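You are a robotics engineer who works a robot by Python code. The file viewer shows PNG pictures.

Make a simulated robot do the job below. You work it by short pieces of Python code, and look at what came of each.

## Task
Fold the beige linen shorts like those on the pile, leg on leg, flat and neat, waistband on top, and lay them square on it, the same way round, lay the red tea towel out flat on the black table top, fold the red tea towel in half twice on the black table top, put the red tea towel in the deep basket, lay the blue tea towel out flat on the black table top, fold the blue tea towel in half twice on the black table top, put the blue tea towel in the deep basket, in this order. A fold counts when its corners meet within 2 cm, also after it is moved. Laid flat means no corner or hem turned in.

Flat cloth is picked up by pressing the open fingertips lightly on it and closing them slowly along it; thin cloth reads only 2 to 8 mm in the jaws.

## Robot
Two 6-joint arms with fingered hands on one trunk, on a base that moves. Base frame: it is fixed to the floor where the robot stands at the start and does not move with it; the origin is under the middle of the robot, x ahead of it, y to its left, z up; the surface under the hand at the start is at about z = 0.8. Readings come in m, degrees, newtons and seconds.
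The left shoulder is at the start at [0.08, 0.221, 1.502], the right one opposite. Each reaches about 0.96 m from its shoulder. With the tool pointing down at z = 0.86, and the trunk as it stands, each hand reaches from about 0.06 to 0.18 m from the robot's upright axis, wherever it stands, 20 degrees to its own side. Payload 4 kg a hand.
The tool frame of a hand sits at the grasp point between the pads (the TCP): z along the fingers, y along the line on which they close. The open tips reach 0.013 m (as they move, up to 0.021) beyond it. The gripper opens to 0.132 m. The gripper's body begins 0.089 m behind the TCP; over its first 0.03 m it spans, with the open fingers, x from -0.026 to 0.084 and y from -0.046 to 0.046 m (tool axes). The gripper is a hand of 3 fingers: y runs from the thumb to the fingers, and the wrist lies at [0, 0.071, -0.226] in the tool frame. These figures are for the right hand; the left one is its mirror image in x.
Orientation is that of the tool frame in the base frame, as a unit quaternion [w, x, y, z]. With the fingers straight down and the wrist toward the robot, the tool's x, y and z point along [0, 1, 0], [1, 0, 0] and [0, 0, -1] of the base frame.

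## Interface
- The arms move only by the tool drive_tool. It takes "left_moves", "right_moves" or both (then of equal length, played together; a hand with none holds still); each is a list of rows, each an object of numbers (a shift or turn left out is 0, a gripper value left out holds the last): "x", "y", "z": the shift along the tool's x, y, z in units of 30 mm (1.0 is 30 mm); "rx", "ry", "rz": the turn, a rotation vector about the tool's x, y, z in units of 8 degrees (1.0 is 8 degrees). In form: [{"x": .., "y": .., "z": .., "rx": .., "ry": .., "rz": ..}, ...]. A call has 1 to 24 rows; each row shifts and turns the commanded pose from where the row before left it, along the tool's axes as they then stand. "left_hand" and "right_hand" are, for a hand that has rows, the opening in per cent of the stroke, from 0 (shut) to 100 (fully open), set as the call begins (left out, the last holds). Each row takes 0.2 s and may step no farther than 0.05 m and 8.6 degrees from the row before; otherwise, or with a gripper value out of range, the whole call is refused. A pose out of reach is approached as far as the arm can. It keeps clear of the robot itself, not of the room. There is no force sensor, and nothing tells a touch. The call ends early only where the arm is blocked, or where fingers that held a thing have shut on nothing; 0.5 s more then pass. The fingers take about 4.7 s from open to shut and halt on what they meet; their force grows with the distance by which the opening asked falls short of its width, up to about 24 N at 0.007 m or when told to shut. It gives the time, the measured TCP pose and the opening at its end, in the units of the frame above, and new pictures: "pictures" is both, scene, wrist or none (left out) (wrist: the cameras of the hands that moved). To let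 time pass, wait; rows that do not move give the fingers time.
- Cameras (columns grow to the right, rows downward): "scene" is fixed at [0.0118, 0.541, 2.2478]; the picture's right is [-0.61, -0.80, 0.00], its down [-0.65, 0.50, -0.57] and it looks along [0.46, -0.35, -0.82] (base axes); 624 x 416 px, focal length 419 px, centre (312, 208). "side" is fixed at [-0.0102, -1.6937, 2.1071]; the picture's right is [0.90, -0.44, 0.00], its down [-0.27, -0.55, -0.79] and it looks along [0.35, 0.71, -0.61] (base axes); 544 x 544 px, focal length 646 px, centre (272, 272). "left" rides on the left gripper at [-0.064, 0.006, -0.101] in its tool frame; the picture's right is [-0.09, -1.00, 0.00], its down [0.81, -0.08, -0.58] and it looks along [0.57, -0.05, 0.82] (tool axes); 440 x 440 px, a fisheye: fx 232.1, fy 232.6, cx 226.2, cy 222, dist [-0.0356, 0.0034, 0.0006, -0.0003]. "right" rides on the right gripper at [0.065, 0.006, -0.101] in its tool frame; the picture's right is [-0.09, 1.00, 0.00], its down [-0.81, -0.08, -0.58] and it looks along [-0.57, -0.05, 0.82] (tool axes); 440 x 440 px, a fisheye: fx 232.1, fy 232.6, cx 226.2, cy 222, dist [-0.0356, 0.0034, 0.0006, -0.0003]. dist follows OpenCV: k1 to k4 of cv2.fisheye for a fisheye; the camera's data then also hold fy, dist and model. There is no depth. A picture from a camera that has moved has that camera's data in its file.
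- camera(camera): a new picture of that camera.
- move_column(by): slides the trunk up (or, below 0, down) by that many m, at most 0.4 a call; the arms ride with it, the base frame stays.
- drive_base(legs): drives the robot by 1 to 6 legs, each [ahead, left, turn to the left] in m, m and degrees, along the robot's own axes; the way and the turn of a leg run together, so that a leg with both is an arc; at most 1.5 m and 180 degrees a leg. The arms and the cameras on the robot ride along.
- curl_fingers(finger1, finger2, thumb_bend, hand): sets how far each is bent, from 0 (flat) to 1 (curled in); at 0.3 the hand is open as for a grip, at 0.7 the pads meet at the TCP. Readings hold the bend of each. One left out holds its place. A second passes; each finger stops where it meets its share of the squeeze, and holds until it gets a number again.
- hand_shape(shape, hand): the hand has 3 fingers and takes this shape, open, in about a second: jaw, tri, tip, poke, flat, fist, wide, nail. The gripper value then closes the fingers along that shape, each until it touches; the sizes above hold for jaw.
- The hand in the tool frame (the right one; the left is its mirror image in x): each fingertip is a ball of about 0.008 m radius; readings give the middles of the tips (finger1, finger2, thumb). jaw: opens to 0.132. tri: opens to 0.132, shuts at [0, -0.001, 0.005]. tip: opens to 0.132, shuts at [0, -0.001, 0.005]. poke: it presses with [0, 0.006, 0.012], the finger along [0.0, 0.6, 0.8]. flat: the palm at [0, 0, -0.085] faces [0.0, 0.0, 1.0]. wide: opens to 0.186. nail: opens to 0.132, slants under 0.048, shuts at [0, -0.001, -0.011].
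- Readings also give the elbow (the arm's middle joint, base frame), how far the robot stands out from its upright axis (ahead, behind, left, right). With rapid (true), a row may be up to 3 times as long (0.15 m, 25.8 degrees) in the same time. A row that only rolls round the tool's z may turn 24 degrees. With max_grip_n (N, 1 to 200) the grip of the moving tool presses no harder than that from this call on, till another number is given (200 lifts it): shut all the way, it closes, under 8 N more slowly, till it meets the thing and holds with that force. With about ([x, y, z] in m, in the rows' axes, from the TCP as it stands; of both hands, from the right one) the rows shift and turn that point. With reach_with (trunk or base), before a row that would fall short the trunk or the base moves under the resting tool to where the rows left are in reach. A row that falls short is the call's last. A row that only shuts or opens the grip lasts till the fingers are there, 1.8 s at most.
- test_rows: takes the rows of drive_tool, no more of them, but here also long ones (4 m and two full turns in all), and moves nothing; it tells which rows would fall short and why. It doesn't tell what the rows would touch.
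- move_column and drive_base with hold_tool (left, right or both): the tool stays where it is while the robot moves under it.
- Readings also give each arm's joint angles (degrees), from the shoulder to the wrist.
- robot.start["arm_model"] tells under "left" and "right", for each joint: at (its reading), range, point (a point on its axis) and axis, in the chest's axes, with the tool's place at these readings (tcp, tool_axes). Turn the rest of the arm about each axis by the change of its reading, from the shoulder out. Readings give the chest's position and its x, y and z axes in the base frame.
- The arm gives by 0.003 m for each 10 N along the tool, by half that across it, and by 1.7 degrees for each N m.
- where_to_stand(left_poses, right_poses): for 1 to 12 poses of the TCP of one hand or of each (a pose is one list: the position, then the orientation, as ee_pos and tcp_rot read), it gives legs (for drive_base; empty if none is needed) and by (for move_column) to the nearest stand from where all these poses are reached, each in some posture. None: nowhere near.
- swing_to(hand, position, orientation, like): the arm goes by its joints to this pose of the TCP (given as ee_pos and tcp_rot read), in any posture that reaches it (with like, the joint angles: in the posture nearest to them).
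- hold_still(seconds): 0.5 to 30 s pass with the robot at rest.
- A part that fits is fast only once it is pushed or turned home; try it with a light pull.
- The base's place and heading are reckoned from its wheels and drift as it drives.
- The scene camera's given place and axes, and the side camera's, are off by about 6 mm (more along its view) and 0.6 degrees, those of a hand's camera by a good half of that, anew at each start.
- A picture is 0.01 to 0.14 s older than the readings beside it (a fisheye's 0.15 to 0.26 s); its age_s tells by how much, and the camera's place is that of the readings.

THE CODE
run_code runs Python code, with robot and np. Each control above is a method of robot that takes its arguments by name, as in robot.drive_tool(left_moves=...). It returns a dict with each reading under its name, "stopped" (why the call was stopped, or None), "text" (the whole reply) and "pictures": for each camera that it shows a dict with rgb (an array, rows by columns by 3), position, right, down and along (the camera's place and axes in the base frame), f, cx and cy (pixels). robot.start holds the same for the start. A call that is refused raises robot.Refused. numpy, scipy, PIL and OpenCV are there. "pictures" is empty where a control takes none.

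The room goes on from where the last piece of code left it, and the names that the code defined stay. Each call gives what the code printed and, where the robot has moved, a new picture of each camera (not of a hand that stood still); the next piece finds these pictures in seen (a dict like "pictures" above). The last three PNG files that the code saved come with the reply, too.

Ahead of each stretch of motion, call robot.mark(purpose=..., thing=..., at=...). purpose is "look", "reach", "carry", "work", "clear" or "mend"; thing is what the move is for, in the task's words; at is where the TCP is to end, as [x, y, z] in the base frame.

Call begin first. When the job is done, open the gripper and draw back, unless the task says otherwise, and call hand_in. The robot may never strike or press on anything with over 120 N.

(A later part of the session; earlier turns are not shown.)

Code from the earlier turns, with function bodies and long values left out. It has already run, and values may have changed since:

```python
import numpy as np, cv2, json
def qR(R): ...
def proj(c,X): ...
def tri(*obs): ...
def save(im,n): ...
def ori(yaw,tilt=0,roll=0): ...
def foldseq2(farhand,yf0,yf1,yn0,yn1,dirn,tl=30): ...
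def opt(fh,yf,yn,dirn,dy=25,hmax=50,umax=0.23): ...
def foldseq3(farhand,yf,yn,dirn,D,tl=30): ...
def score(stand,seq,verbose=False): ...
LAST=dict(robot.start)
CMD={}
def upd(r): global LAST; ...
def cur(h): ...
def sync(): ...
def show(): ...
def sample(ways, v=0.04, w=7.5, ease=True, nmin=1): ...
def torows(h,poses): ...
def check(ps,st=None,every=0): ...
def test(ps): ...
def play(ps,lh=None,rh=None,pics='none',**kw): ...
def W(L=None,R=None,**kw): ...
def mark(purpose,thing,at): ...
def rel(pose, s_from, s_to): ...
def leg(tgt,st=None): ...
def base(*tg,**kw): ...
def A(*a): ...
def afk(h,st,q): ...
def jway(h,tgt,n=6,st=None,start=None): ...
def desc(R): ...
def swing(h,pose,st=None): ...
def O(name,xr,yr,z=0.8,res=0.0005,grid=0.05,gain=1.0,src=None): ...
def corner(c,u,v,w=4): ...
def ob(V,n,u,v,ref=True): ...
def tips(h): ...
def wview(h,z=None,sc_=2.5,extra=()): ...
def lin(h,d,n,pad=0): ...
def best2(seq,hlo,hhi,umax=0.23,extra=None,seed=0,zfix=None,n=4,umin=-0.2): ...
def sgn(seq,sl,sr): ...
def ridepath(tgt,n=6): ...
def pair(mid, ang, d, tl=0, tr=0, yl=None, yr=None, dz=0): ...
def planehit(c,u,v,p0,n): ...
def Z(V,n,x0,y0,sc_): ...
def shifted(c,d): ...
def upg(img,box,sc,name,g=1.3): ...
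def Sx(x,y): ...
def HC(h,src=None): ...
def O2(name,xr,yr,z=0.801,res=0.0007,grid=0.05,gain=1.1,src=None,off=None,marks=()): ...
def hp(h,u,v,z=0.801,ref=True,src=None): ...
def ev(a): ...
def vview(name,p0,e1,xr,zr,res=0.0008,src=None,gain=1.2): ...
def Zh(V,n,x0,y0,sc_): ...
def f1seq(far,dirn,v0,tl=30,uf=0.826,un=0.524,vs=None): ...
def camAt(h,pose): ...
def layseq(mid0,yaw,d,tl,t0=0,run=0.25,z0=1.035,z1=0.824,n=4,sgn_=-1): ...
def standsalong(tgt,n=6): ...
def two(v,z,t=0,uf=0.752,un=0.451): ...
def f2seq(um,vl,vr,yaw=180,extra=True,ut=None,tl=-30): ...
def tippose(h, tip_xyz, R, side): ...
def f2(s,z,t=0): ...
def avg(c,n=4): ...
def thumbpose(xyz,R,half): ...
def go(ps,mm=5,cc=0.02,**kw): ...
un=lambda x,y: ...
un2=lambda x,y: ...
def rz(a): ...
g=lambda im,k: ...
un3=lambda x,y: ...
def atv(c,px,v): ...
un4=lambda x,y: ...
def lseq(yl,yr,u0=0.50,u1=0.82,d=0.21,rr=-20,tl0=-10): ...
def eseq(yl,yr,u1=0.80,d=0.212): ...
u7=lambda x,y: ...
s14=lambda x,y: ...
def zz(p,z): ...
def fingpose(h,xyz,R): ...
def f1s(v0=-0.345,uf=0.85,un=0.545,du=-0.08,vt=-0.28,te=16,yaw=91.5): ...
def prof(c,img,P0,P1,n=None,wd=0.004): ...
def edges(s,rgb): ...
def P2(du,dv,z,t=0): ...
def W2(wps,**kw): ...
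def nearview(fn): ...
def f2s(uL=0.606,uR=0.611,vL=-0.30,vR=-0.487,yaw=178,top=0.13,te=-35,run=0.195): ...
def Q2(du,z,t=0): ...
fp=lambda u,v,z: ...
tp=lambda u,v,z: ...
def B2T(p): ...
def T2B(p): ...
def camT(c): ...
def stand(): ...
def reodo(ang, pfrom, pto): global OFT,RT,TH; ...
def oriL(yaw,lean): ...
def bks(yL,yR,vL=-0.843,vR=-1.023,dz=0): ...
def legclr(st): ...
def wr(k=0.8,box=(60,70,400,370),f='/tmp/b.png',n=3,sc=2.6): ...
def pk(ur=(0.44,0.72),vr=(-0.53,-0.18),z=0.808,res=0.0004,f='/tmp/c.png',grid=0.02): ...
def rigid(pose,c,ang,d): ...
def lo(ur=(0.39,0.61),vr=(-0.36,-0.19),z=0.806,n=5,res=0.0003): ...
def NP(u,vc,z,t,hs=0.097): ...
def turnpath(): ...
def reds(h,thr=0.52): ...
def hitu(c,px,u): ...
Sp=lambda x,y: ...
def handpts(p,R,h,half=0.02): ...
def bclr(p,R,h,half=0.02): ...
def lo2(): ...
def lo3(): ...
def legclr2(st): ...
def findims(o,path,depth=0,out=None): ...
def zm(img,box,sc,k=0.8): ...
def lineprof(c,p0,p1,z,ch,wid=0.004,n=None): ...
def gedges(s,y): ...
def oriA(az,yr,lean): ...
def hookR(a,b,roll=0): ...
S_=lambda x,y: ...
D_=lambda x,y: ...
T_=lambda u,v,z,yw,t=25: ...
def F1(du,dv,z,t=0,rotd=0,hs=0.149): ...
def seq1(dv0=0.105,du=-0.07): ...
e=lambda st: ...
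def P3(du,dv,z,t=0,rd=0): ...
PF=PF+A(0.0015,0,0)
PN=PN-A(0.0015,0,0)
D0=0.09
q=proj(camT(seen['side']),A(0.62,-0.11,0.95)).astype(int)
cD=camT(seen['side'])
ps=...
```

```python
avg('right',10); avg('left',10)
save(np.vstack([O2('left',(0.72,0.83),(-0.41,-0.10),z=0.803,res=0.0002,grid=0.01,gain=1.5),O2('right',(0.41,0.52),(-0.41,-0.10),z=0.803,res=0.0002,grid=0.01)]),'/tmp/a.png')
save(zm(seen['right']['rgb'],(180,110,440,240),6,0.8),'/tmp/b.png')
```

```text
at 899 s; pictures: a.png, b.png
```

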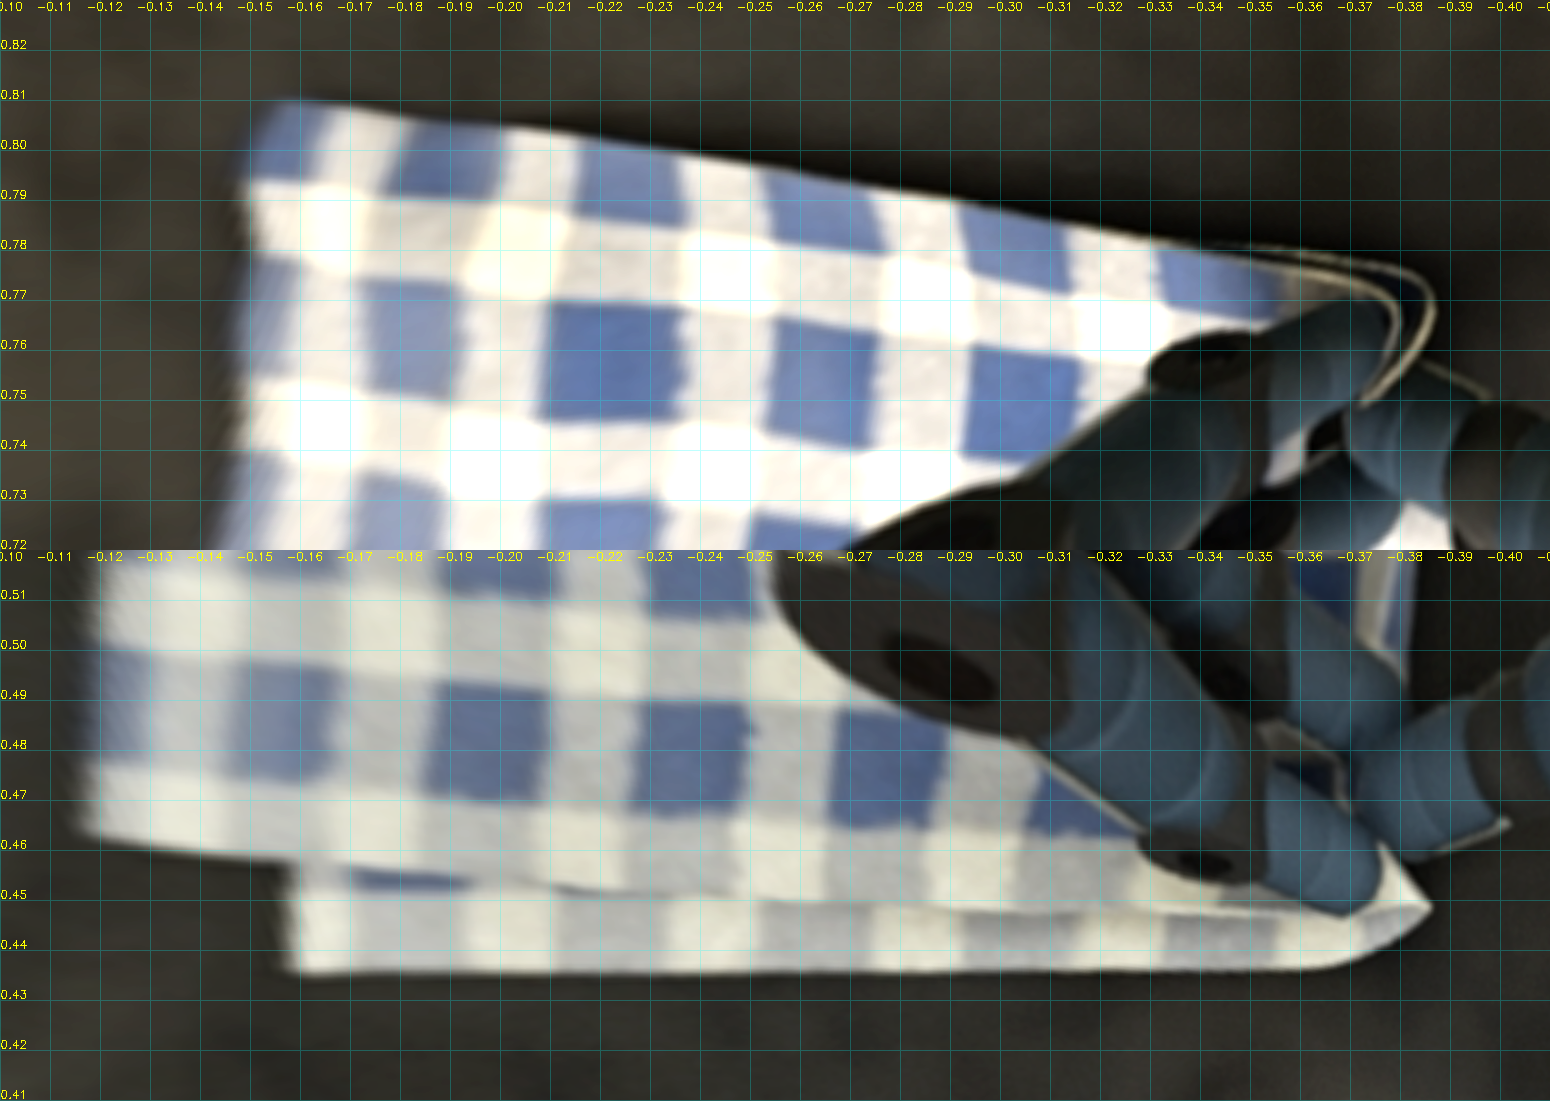

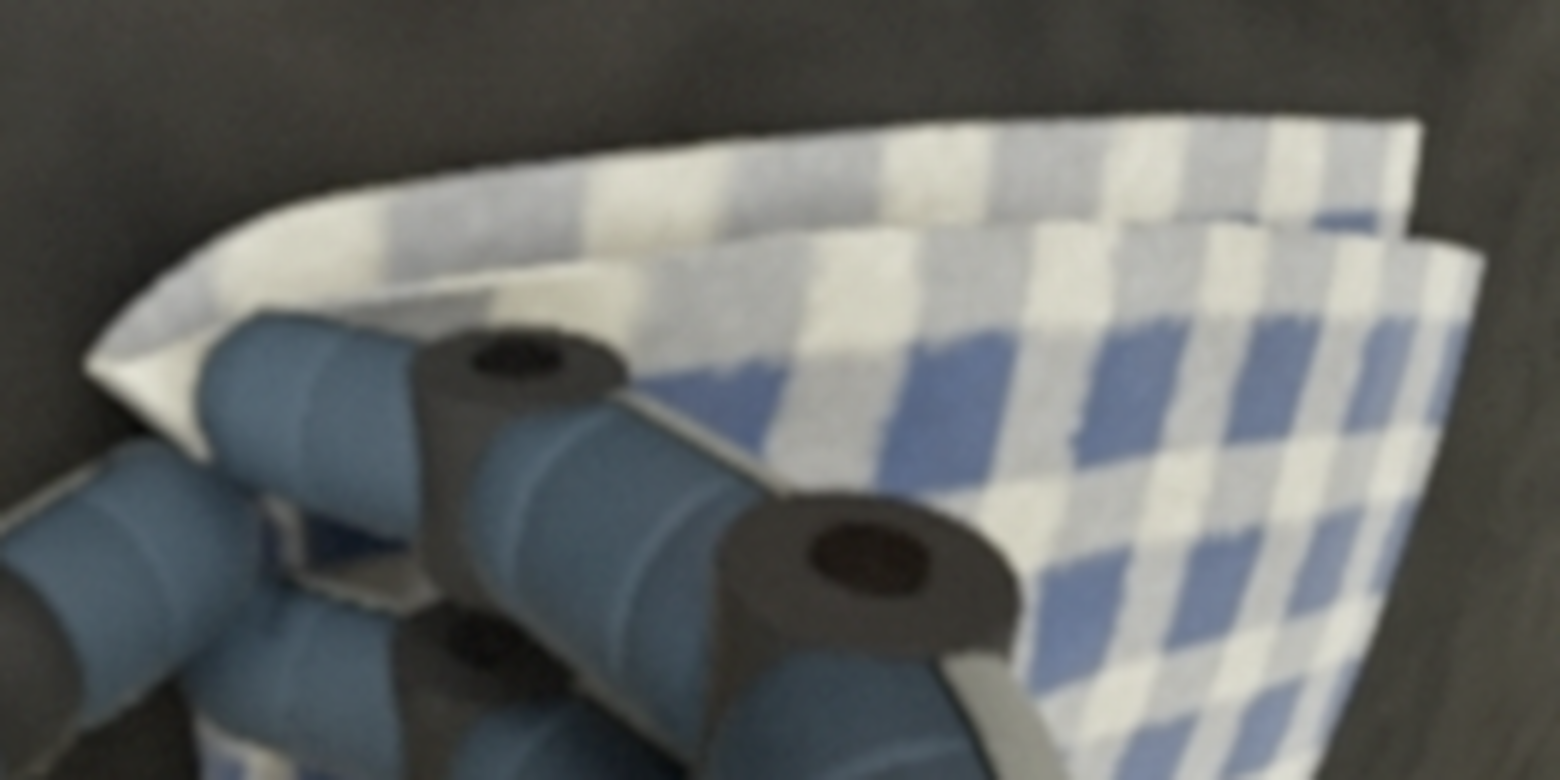

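```python
mark('mend',"blue tea towel's first fold: even the near corners",A(0.455,-0.372,0.814))
go({'right':lin('right',(0,0,0.001),1,2)},rh=14)
p0,R0=CMD['right']
go(W(R=[(p0+A(0,-0.002,0.028),ori(89.5,11))],v=0.016))
go(W(R=[(A(0.455,-0.372,0.848),ori(89.5,0))],v=0.01,w=2,nmin=10),rh=80); show(); print(LAST['right_fingertips'])
avg('right',8); avg('side',8)
save(O2('right',(0.41,0.56),(-0.43,-0.10),z=0.803,res=0.00022,grid=0.01,marks=tips('right')),'/tmp/a.png')
save(zm(seen['side']['rgb'],(170,225,320,320),8,0.8),'/tmp/c.png')
```

```text
rows 3 margin (31.3, 'right', 0, [-29.0, 35.0, 45.0, -19.0, -65.0, -128.0]) clear (0.149, 0) jump 0 minj4 45
rows 4 margin (34.0, 'right', 0, [-29.0, 34.0, 48.0, -19.0, -66.0, -128.0]) clear (0.137, 3) jump 5 minj4 48
rows 10 margin (43.8, 'right', 0, [-31.0, 30.0, 58.0, -23.0, -69.0, -128.0]) clear (0.124, 9) jump 1 minj4 58
t 903.4 stand [0.232, 0.176, -73.4, 1.442]
left [0.7589, -0.3756, 0.8279] (89.5, 15.8, 0.1) cmd-meas [0.2, 0.5, 0.1] w 0.0 bend [0.72, 0.74, 0.69] q [12.2, 42.1, 0.0, 33.3, 14.4, -54.8, 144.4]
right [0.4553, -0.3727, 0.8476] (89.5, 0.1, -0.2) cmd-meas [-0.3, 0.7, 0.4] w 0.1061 bend [0.38, 0.38, 0.38] q [-34.2, 23.7, 0.0, 66.1, -33.3, -65.9, -121.2]
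[[0.0121, 0.0612, 0.006], [-0.0115, 0.0597, 0.0056], [-0.0001, -0.0614, 0.0034]]
at 903 s; pictures: scene, right, side, a.png, c.png
```

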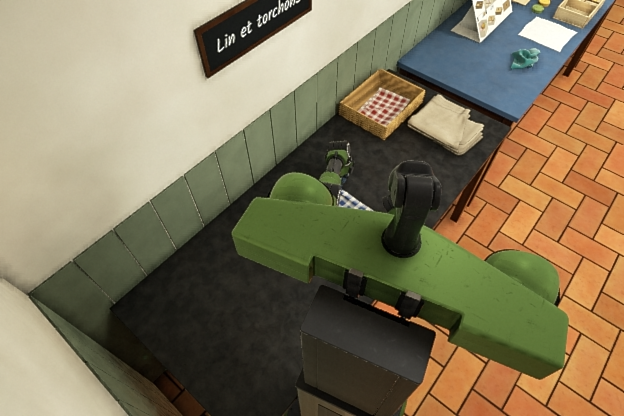

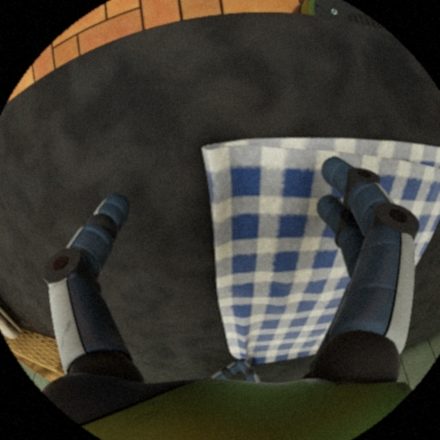

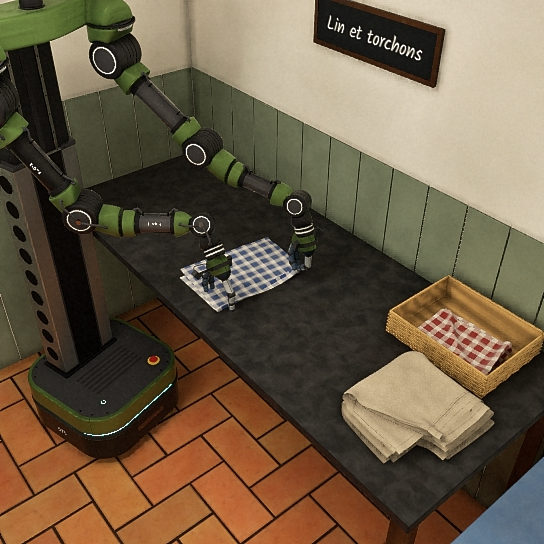

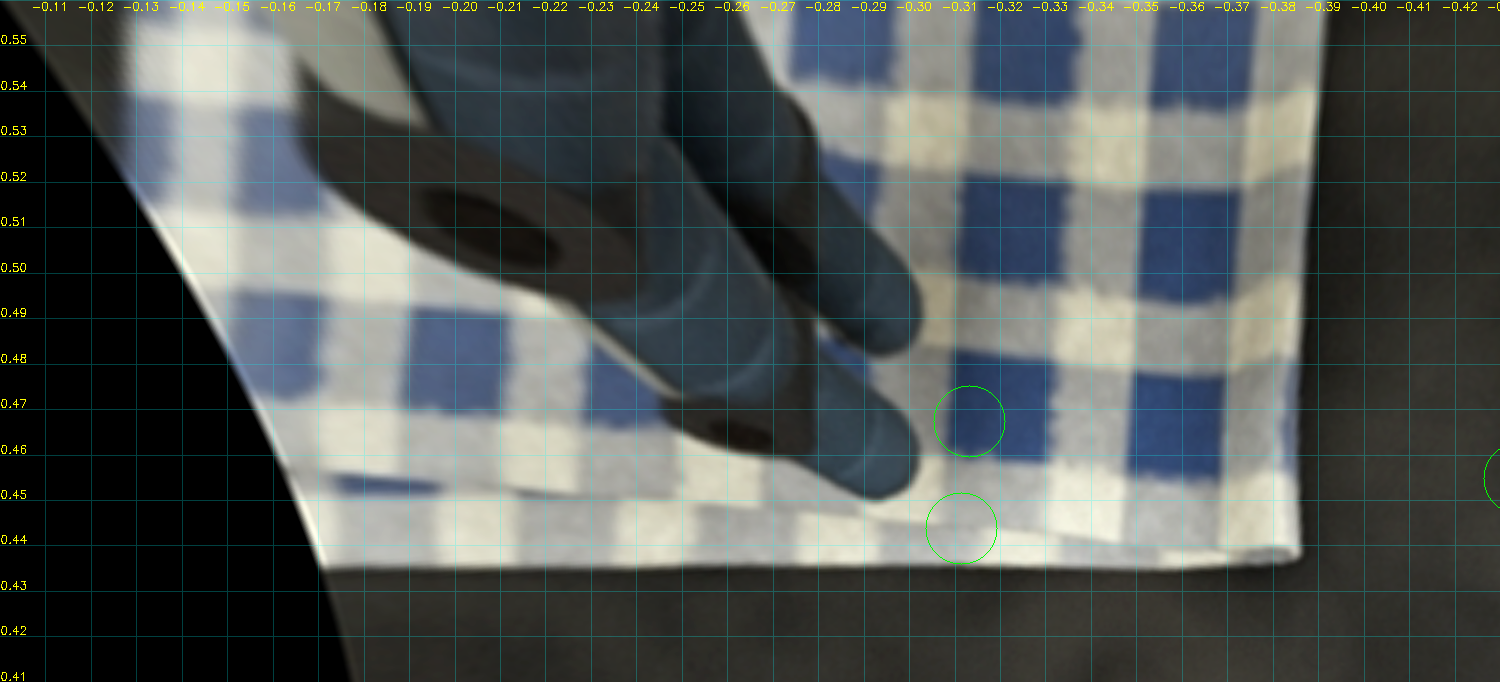

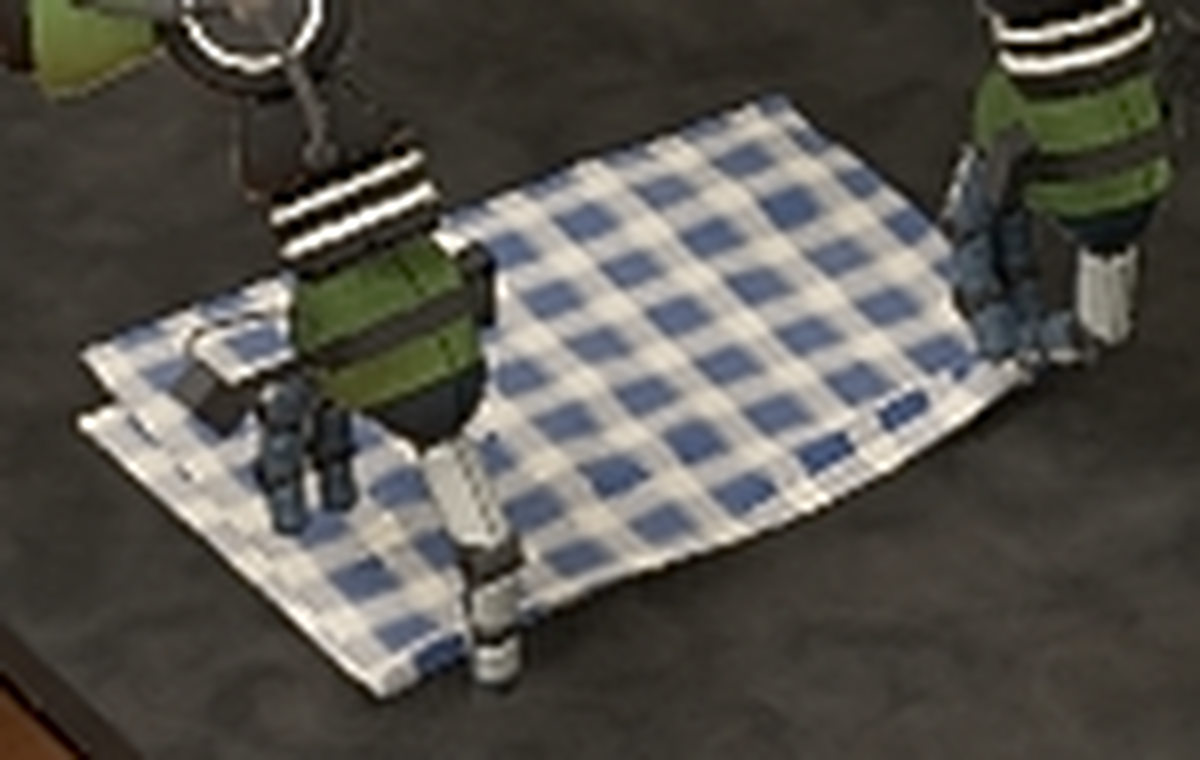

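```python
upd(robot.curl_fingers(finger1=0.31,finger2=0.44,thumb_bend=0.28,hand='right')); print(LAST['right_fingertips'])
Rd=ori(89.5,0)
go(W(R=[(A(0.451,-0.361,0.8145),Rd)],v=0.012)); show(); print(np.round(tips('right'),4))
avg('right',5); Rpre=dict(seen['right'])
upd(robot.curl_fingers(finger2=0.60,hand='right')); print(LAST['right_bend'],np.round(tips('right'),4))
avg('right',8); avg('side',8)
save(np.vstack([O2('right',(0.42,0.52),(-0.43,-0.15),z=0.803,res=0.0002,grid=0.01,src={'right':Rpre}),O2('right',(0.42,0.52),(-0.43,-0.15),z=0.803,res=0.0002,grid=0.01,marks=tips('right'))]),'/tmp/a.png')
save(O2('side',(0.40,0.84),(-0.43,-0.06),z=0.803,res=0.0005),'/tmp/c.png')
```

```text
[[0.0119, 0.0722, 0.0047], [-0.0118, 0.0513, 0.0058], [-0.0001, -0.0769, 0.0027]]
rows 5 margin (46.6, 'right', 4, [-35.0, 23.0, 61.0, -35.0, -62.0, -117.0]) clear (0.125, 0) jump 1 minj4 61
t 906.1 stand [0.232, 0.176, -73.4, 1.442]
left [0.7589, -0.3756, 0.8279] (89.5, 15.8, 0.1) cmd-meas [0.2, 0.5, 0.1] w 0.0 bend [0.72, 0.74, 0.69] q [12.2, 42.1, 0.0, 33.3, 14.4, -54.8, 144.4]
right [0.4518, -0.3617, 0.8151] (89.5, 0.1, -0.2) cmd-meas [-0.8, 0.7, -0.6] w 0.1346 bend [0.31, 0.44, 0.28] q [-34.9, 22.9, 0.0, 61.8, -34.9, -62.1, -117.4]
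[[ 0.4405 -0.2894  0.8105]
 [ 0.464  -0.3105  0.8094]
 [ 0.4513 -0.4386  0.8123]]
[0.31, 0.57, 0.28] [[ 0.4406 -0.289   0.8112]
 [ 0.4641 -0.3327  0.8108]
 [ 0.4513 -0.4382  0.8124]]
at 908 s; pictures: scene, right, side, a.png, c.png
```

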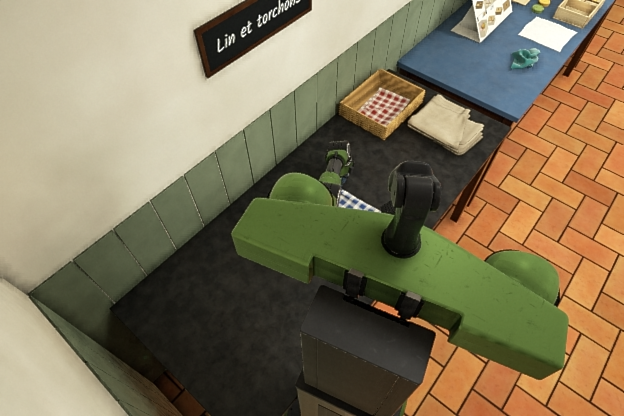

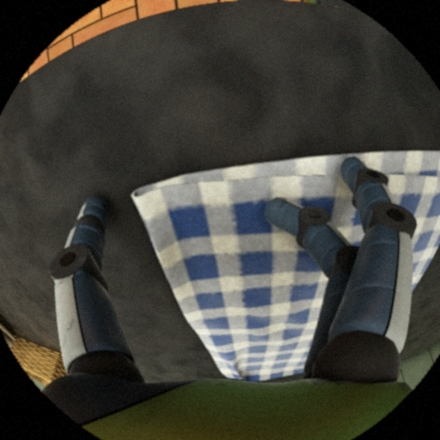

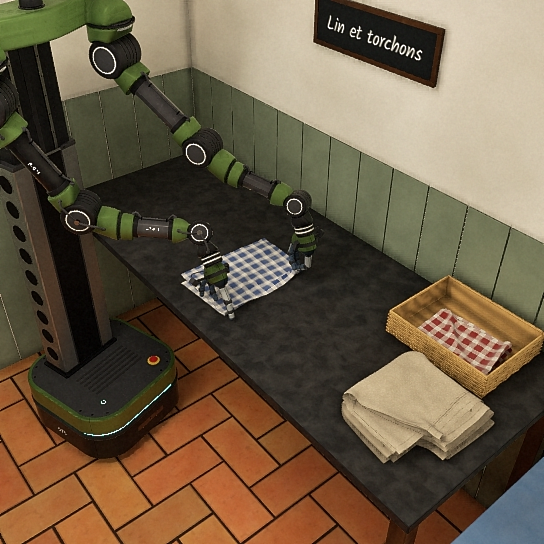

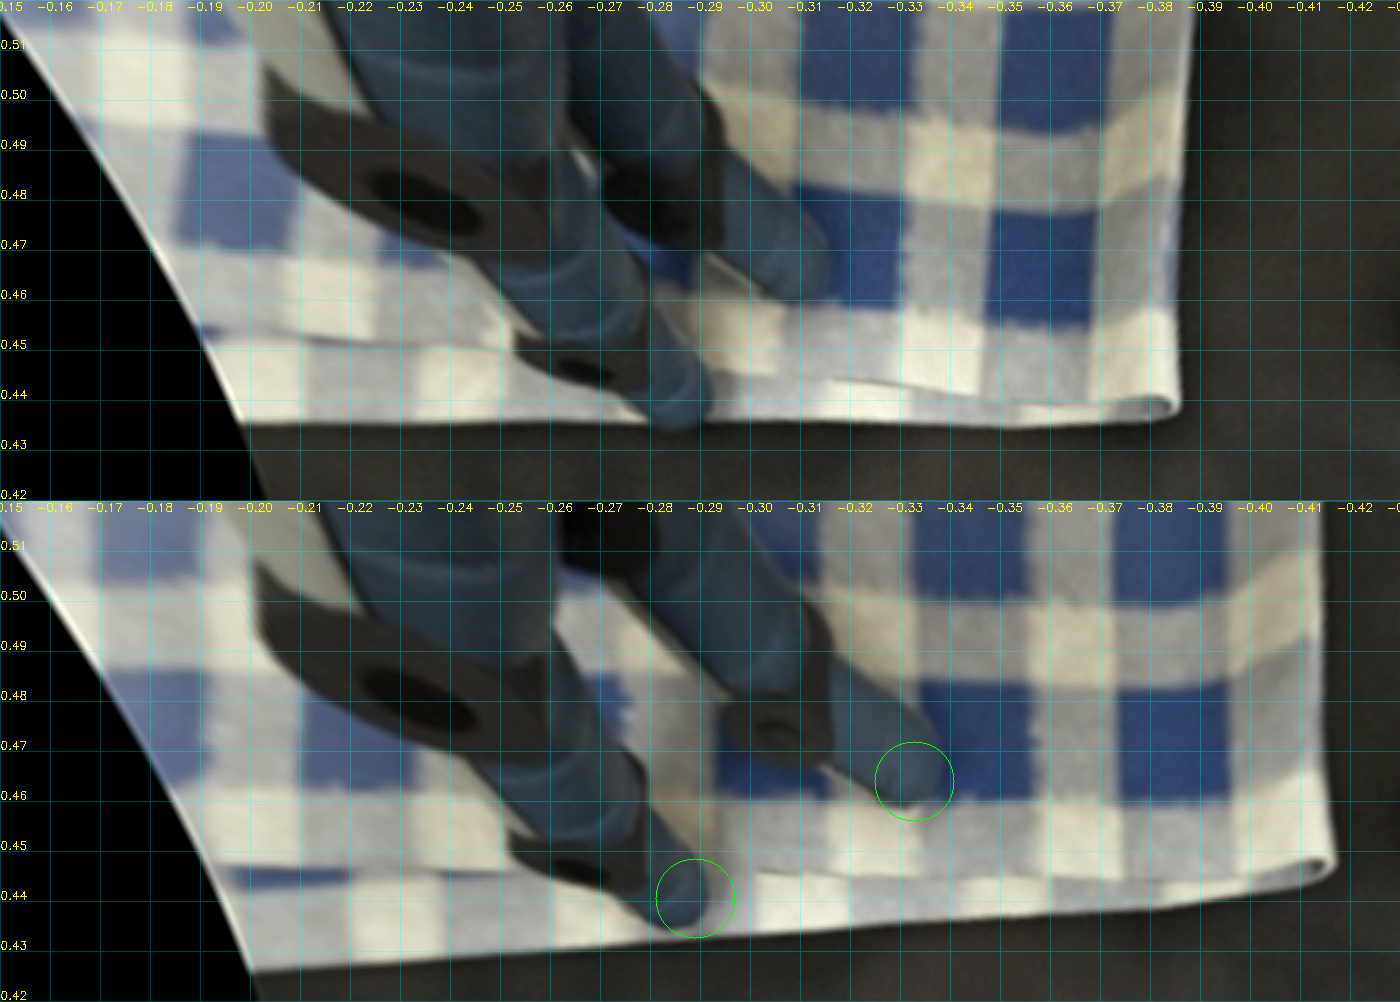

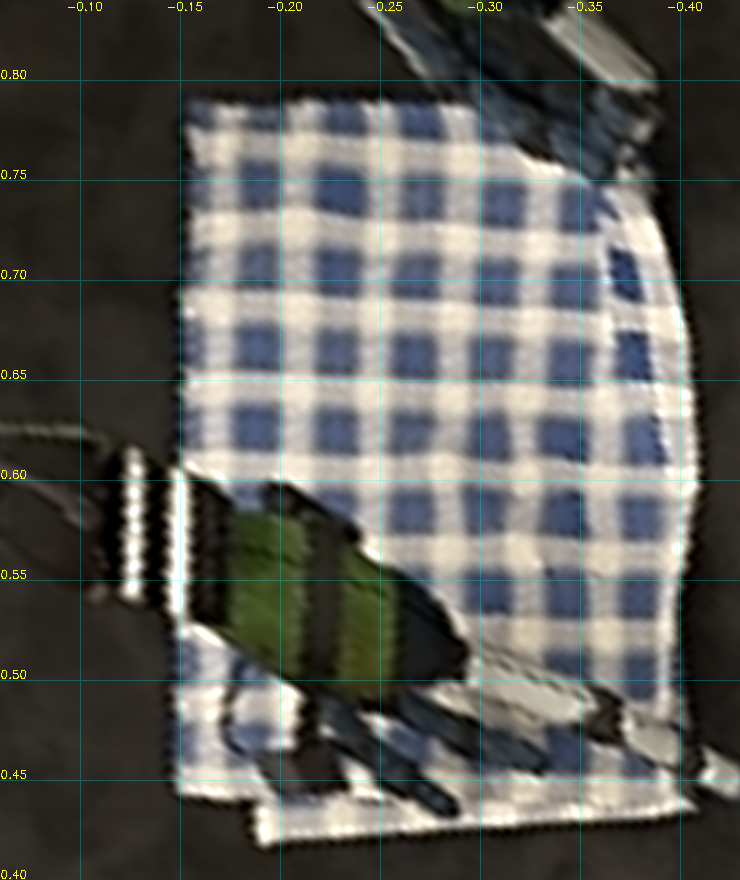

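```python
p0,R0=CMD['right']
go(W(R=[(p0+A(0,0,0.012),R0)],v=0.008))
upd(robot.curl_fingers(finger2=0.44,hand='right')); ft=np.array(LAST['right_fingertips']); print(ft)
Rd=ori(93.5,0,-8)
pin=A(0.4383,-0.307,0.8072); tg=pin-Rd@ft[0]; print((tg+ft@Rd.T).round(4))
go(W(R=[(tg+A(0,0,0.012),Rd),(tg,Rd)],v=0.011,w=4)); show(); print(np.round(tips('right'),4))
avg('right',6); Rpre=dict(seen['right'])
save(O2('right',(0.41,0.51),(-0.45,-0.17),z=0.803,res=0.0002,grid=0.01,marks=tips('right')),'/tmp/a.png')
```

```text
rows 4 margin (47.1, 'right', 0, [-35.0, 23.0, 61.0, -35.0, -62.0, -117.0]) clear (0.13, 3) jump 1 minj4 61
[[ 0.0119  0.0722  0.0047]
 [-0.0121  0.0497  0.0052]
 [-0.0001 -0.0769  0.0027]]
[[ 0.4383 -0.307   0.8072]
 [ 0.4635 -0.328   0.81  ]
 [ 0.459  -0.4551  0.8109]]
rows 5 margin (48.2, 'right', 2, [-31.0, 20.0, 66.0, -27.0, -55.0, -124.0]) clear (0.138, 0) jump 4 minj4 64
t 911.6 stand [0.232, 0.176, -73.4, 1.442]
left [0.759, -0.3755, 0.828] (89.5, 15.8, 0.1) cmd-meas [0.1, 0.4, 0.0] w 0.0 bend [0.72, 0.74, 0.69] q [12.2, 42.1, 0.0, 33.2, 14.4, -54.8, 144.3]
right [0.4541, -0.3798, 0.8147] (93.4, 0.0, -8.1) cmd-meas [-0.3, 1.4, -1.2] w 0.1354 bend [0.31, 0.44, 0.28] q [-30.8, 20.6, 0.0, 64.8, -27.5, -53.3, -122.8]
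[[ 0.4387 -0.308   0.8084]
 [ 0.4629 -0.3276  0.8113]
 [ 0.4592 -0.4565  0.812 ]]
at 912 s; pictures: scene, right, side, a.png
```

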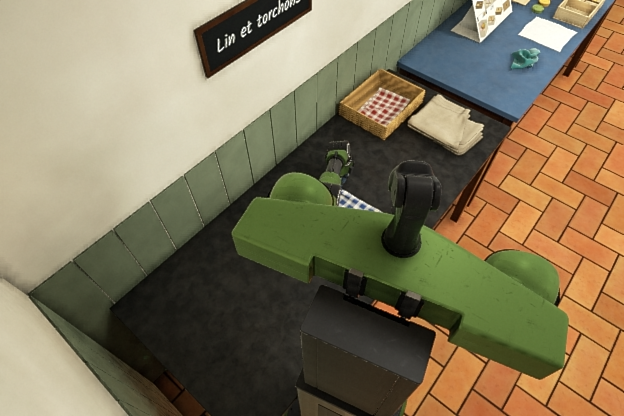

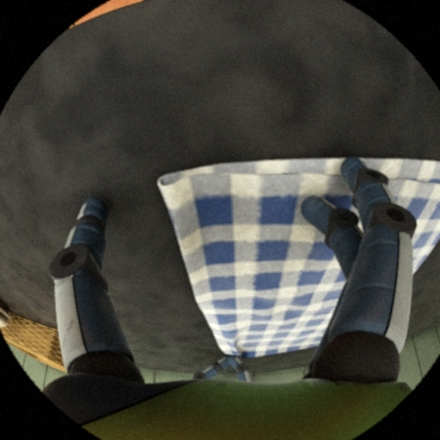

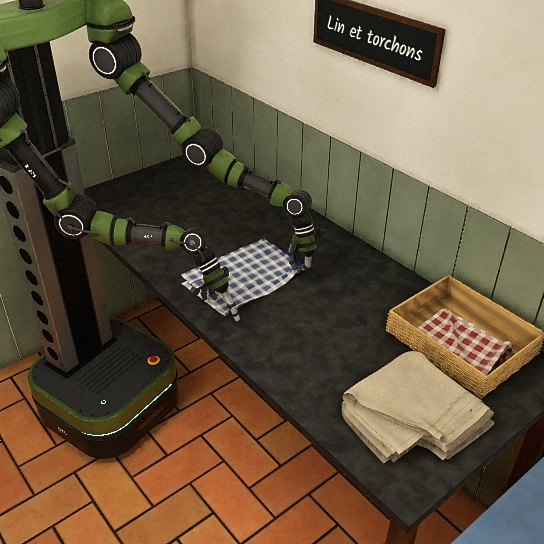

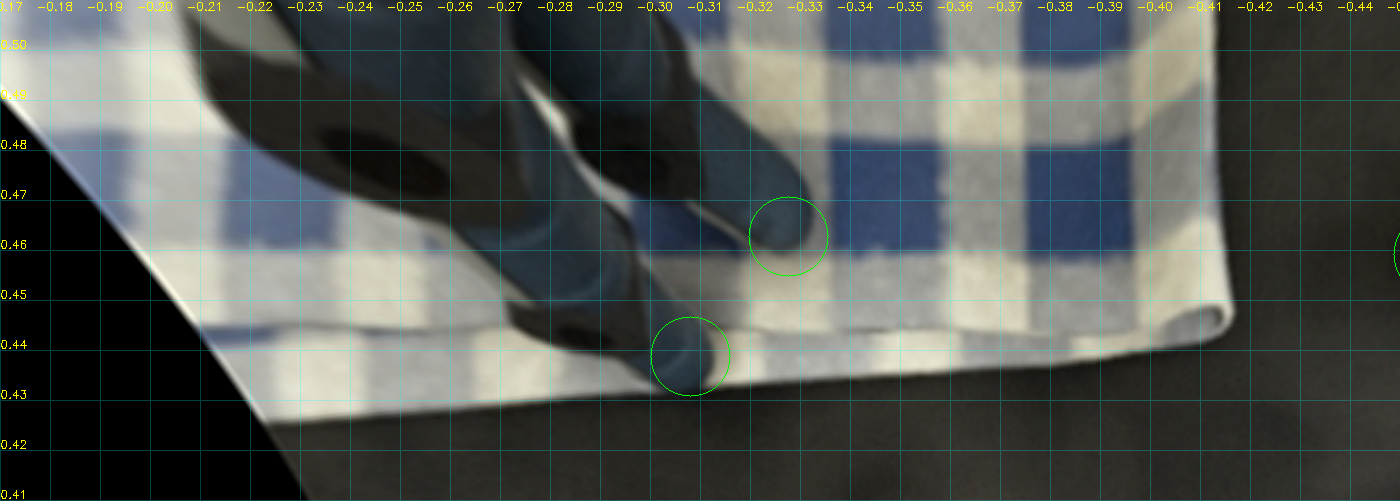

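```python
Rd=ori(93.5,0,-4.2); pin=A(0.4381,-0.307,0.8069); tg=pin-Rd@ft[0]
go(W(R=[(tg,Rd)],v=0.01,w=2,nmin=2)); print(np.round(tips('right'),4))
upd(robot.curl_fingers(finger2=0.58,hand='right')); print(LAST['right_bend'],np.round(tips('right'),4))
avg('right',8); avg('side',8)
save(np.vstack([O2('right',(0.41,0.51),(-0.45,-0.17),z=0.803,res=0.0002,grid=0.01,src={'right':Rpre}),O2('right',(0.41,0.51),(-0.45,-0.17),z=0.803,res=0.0002,grid=0.01,marks=tips('right'))]),'/tmp/a.png')
save(O2('side',(0.39,0.84),(-0.46,-0.10),z=0.803,res=0.0005),'/tmp/c.png')
```

```text
rows 4 margin (46.6, 'right', 3, [-32.0, 23.0, 61.0, -30.0, -55.0, -122.0]) clear (0.158, 3) jump 1 minj4 61
[[ 0.439  -0.3077  0.8089]
 [ 0.4633 -0.3272  0.8103]
 [ 0.4596 -0.4562  0.8111]]
[0.31, 0.54, 0.28] [[ 0.4389 -0.3081  0.8097]
 [ 0.465  -0.3436  0.8106]
 [ 0.4596 -0.4554  0.8114]]
at 914 s; pictures: scene, right, side, a.png, c.png
```

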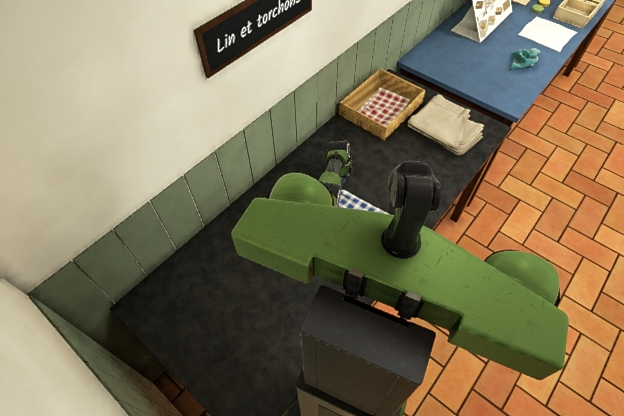

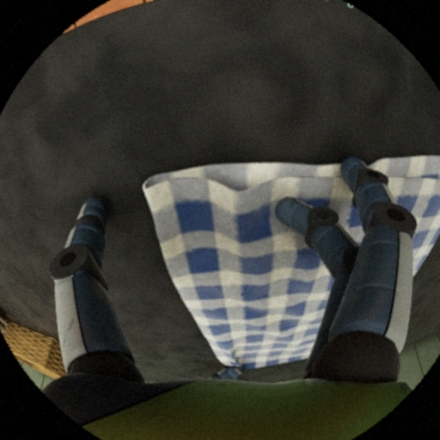

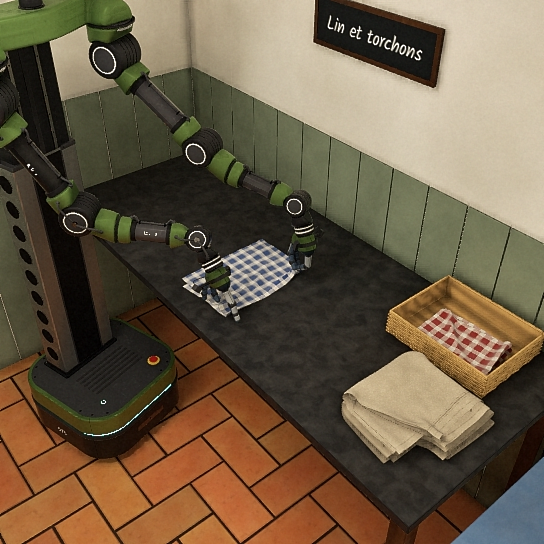

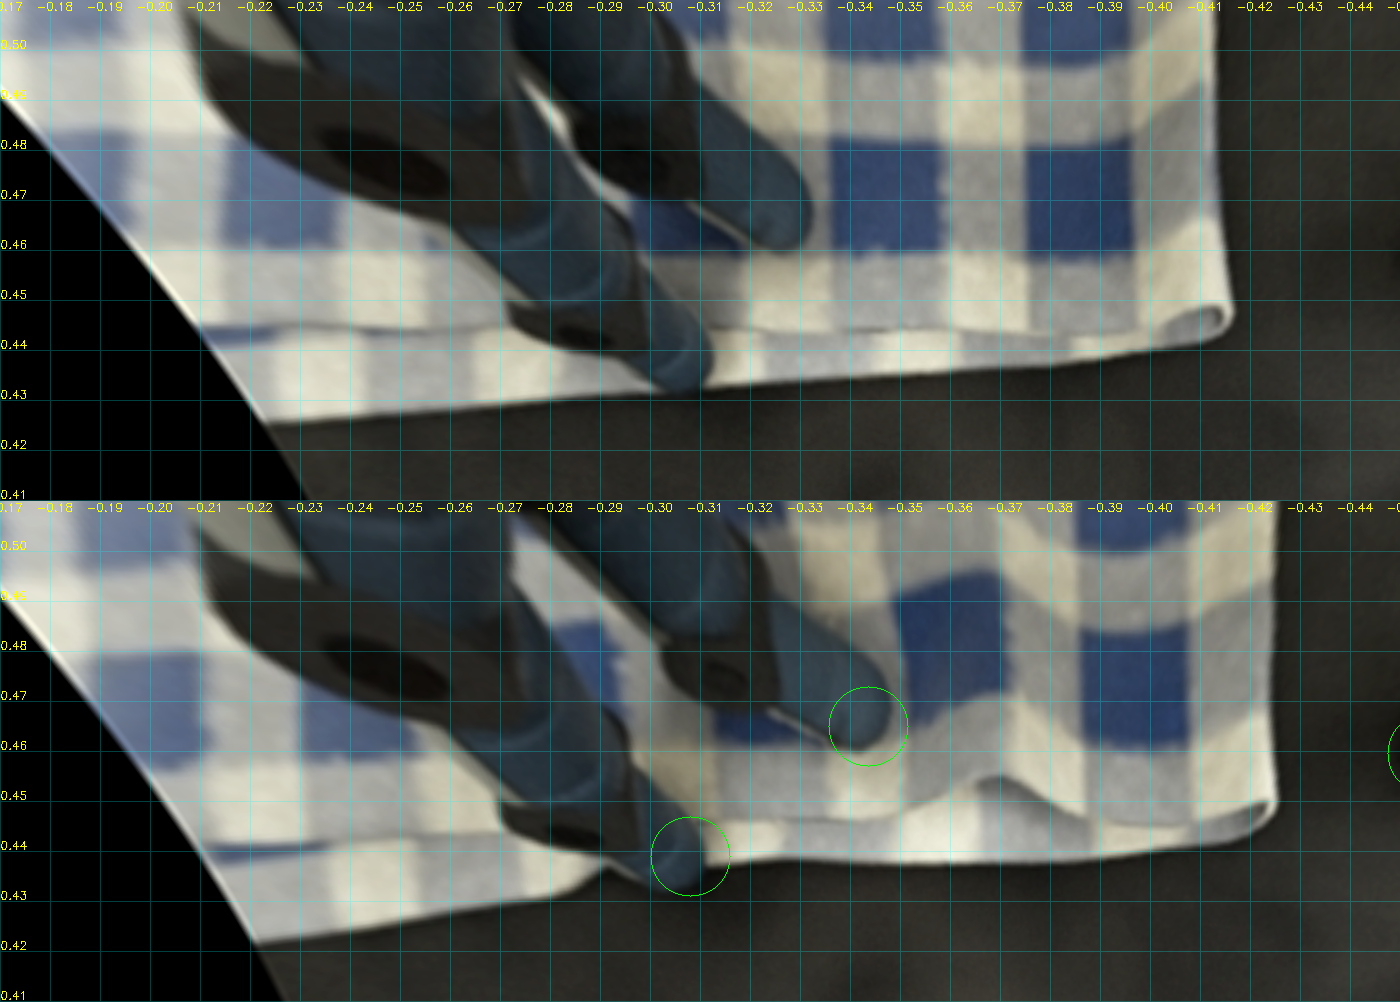

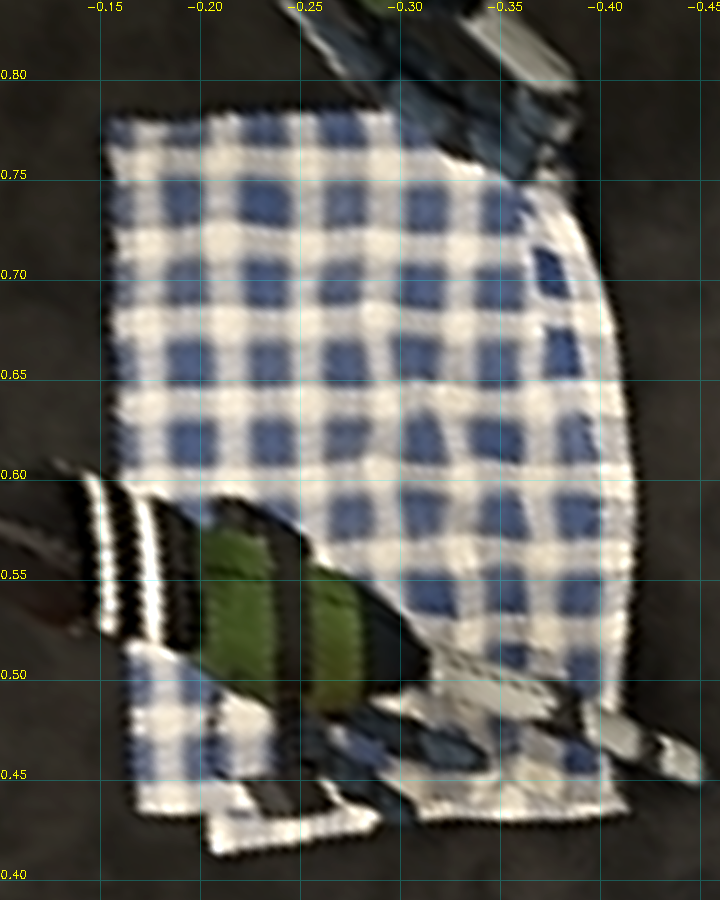

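```python
p0,R0=CMD['right']
go(W(R=[(p0+A(0,0,0.02),R0)],v=0.012))
go(W(R=[(A(0.448,-0.315,0.842),ori(93,1,-8))],v=0.012,w=3,nmin=6),rh=52); show(); print(LAST['right_fingertips'])
avg('right',8); avg('side',8); avg('left',8)
save(O2('right',(0.40,0.52),(-0.45,-0.15),z=0.803,res=0.0002,grid=0.01,marks=tips('right')),'/tmp/a.png')
save(O2('side',(0.39,0.84),(-0.46,-0.10),z=0.803,res=0.0005),'/tmp/c.png')
wr(k=0.7,box=(0,60,440,400),sc=1.9,n=4)
```

```text
rows 4 margin (47.5, 'right', 0, [-32.0, 23.0, 61.0, -30.0, -55.0, -122.0]) clear (0.151, 3) jump 2 minj4 61
rows 7 margin (47.8, 'right', 0, [-32.0, 21.0, 67.0, -29.0, -59.0, -124.0]) clear (0.147, 6) jump 3 minj4 67
t 917.3 stand [0.232, 0.176, -73.4, 1.442]
left [0.7589, -0.3757, 0.828] (89.5, 15.8, 0.1) cmd-meas [0.1, 0.6, 0.0] w 0.0 bend [0.72, 0.74, 0.69] q [12.2, 42.2, 0.0, 33.1, 14.4, -54.7, 144.3]
right [0.4478, -0.3158, 0.842] (92.9, 1.0, -8.0) cmd-meas [0.2, 0.8, 0.0] w 0.0686 bend [0.49, 0.49, 0.49] q [-35.8, 12.6, 0.0, 81.0, -27.2, -63.7, -121.9]
[[0.012, 0.0417, 0.005], [-0.0129, 0.042, 0.0056], [-0.0006, -0.0429, 0.0042]]
at 917 s; pictures: scene, right, side, a.png, c.png, b.png
```

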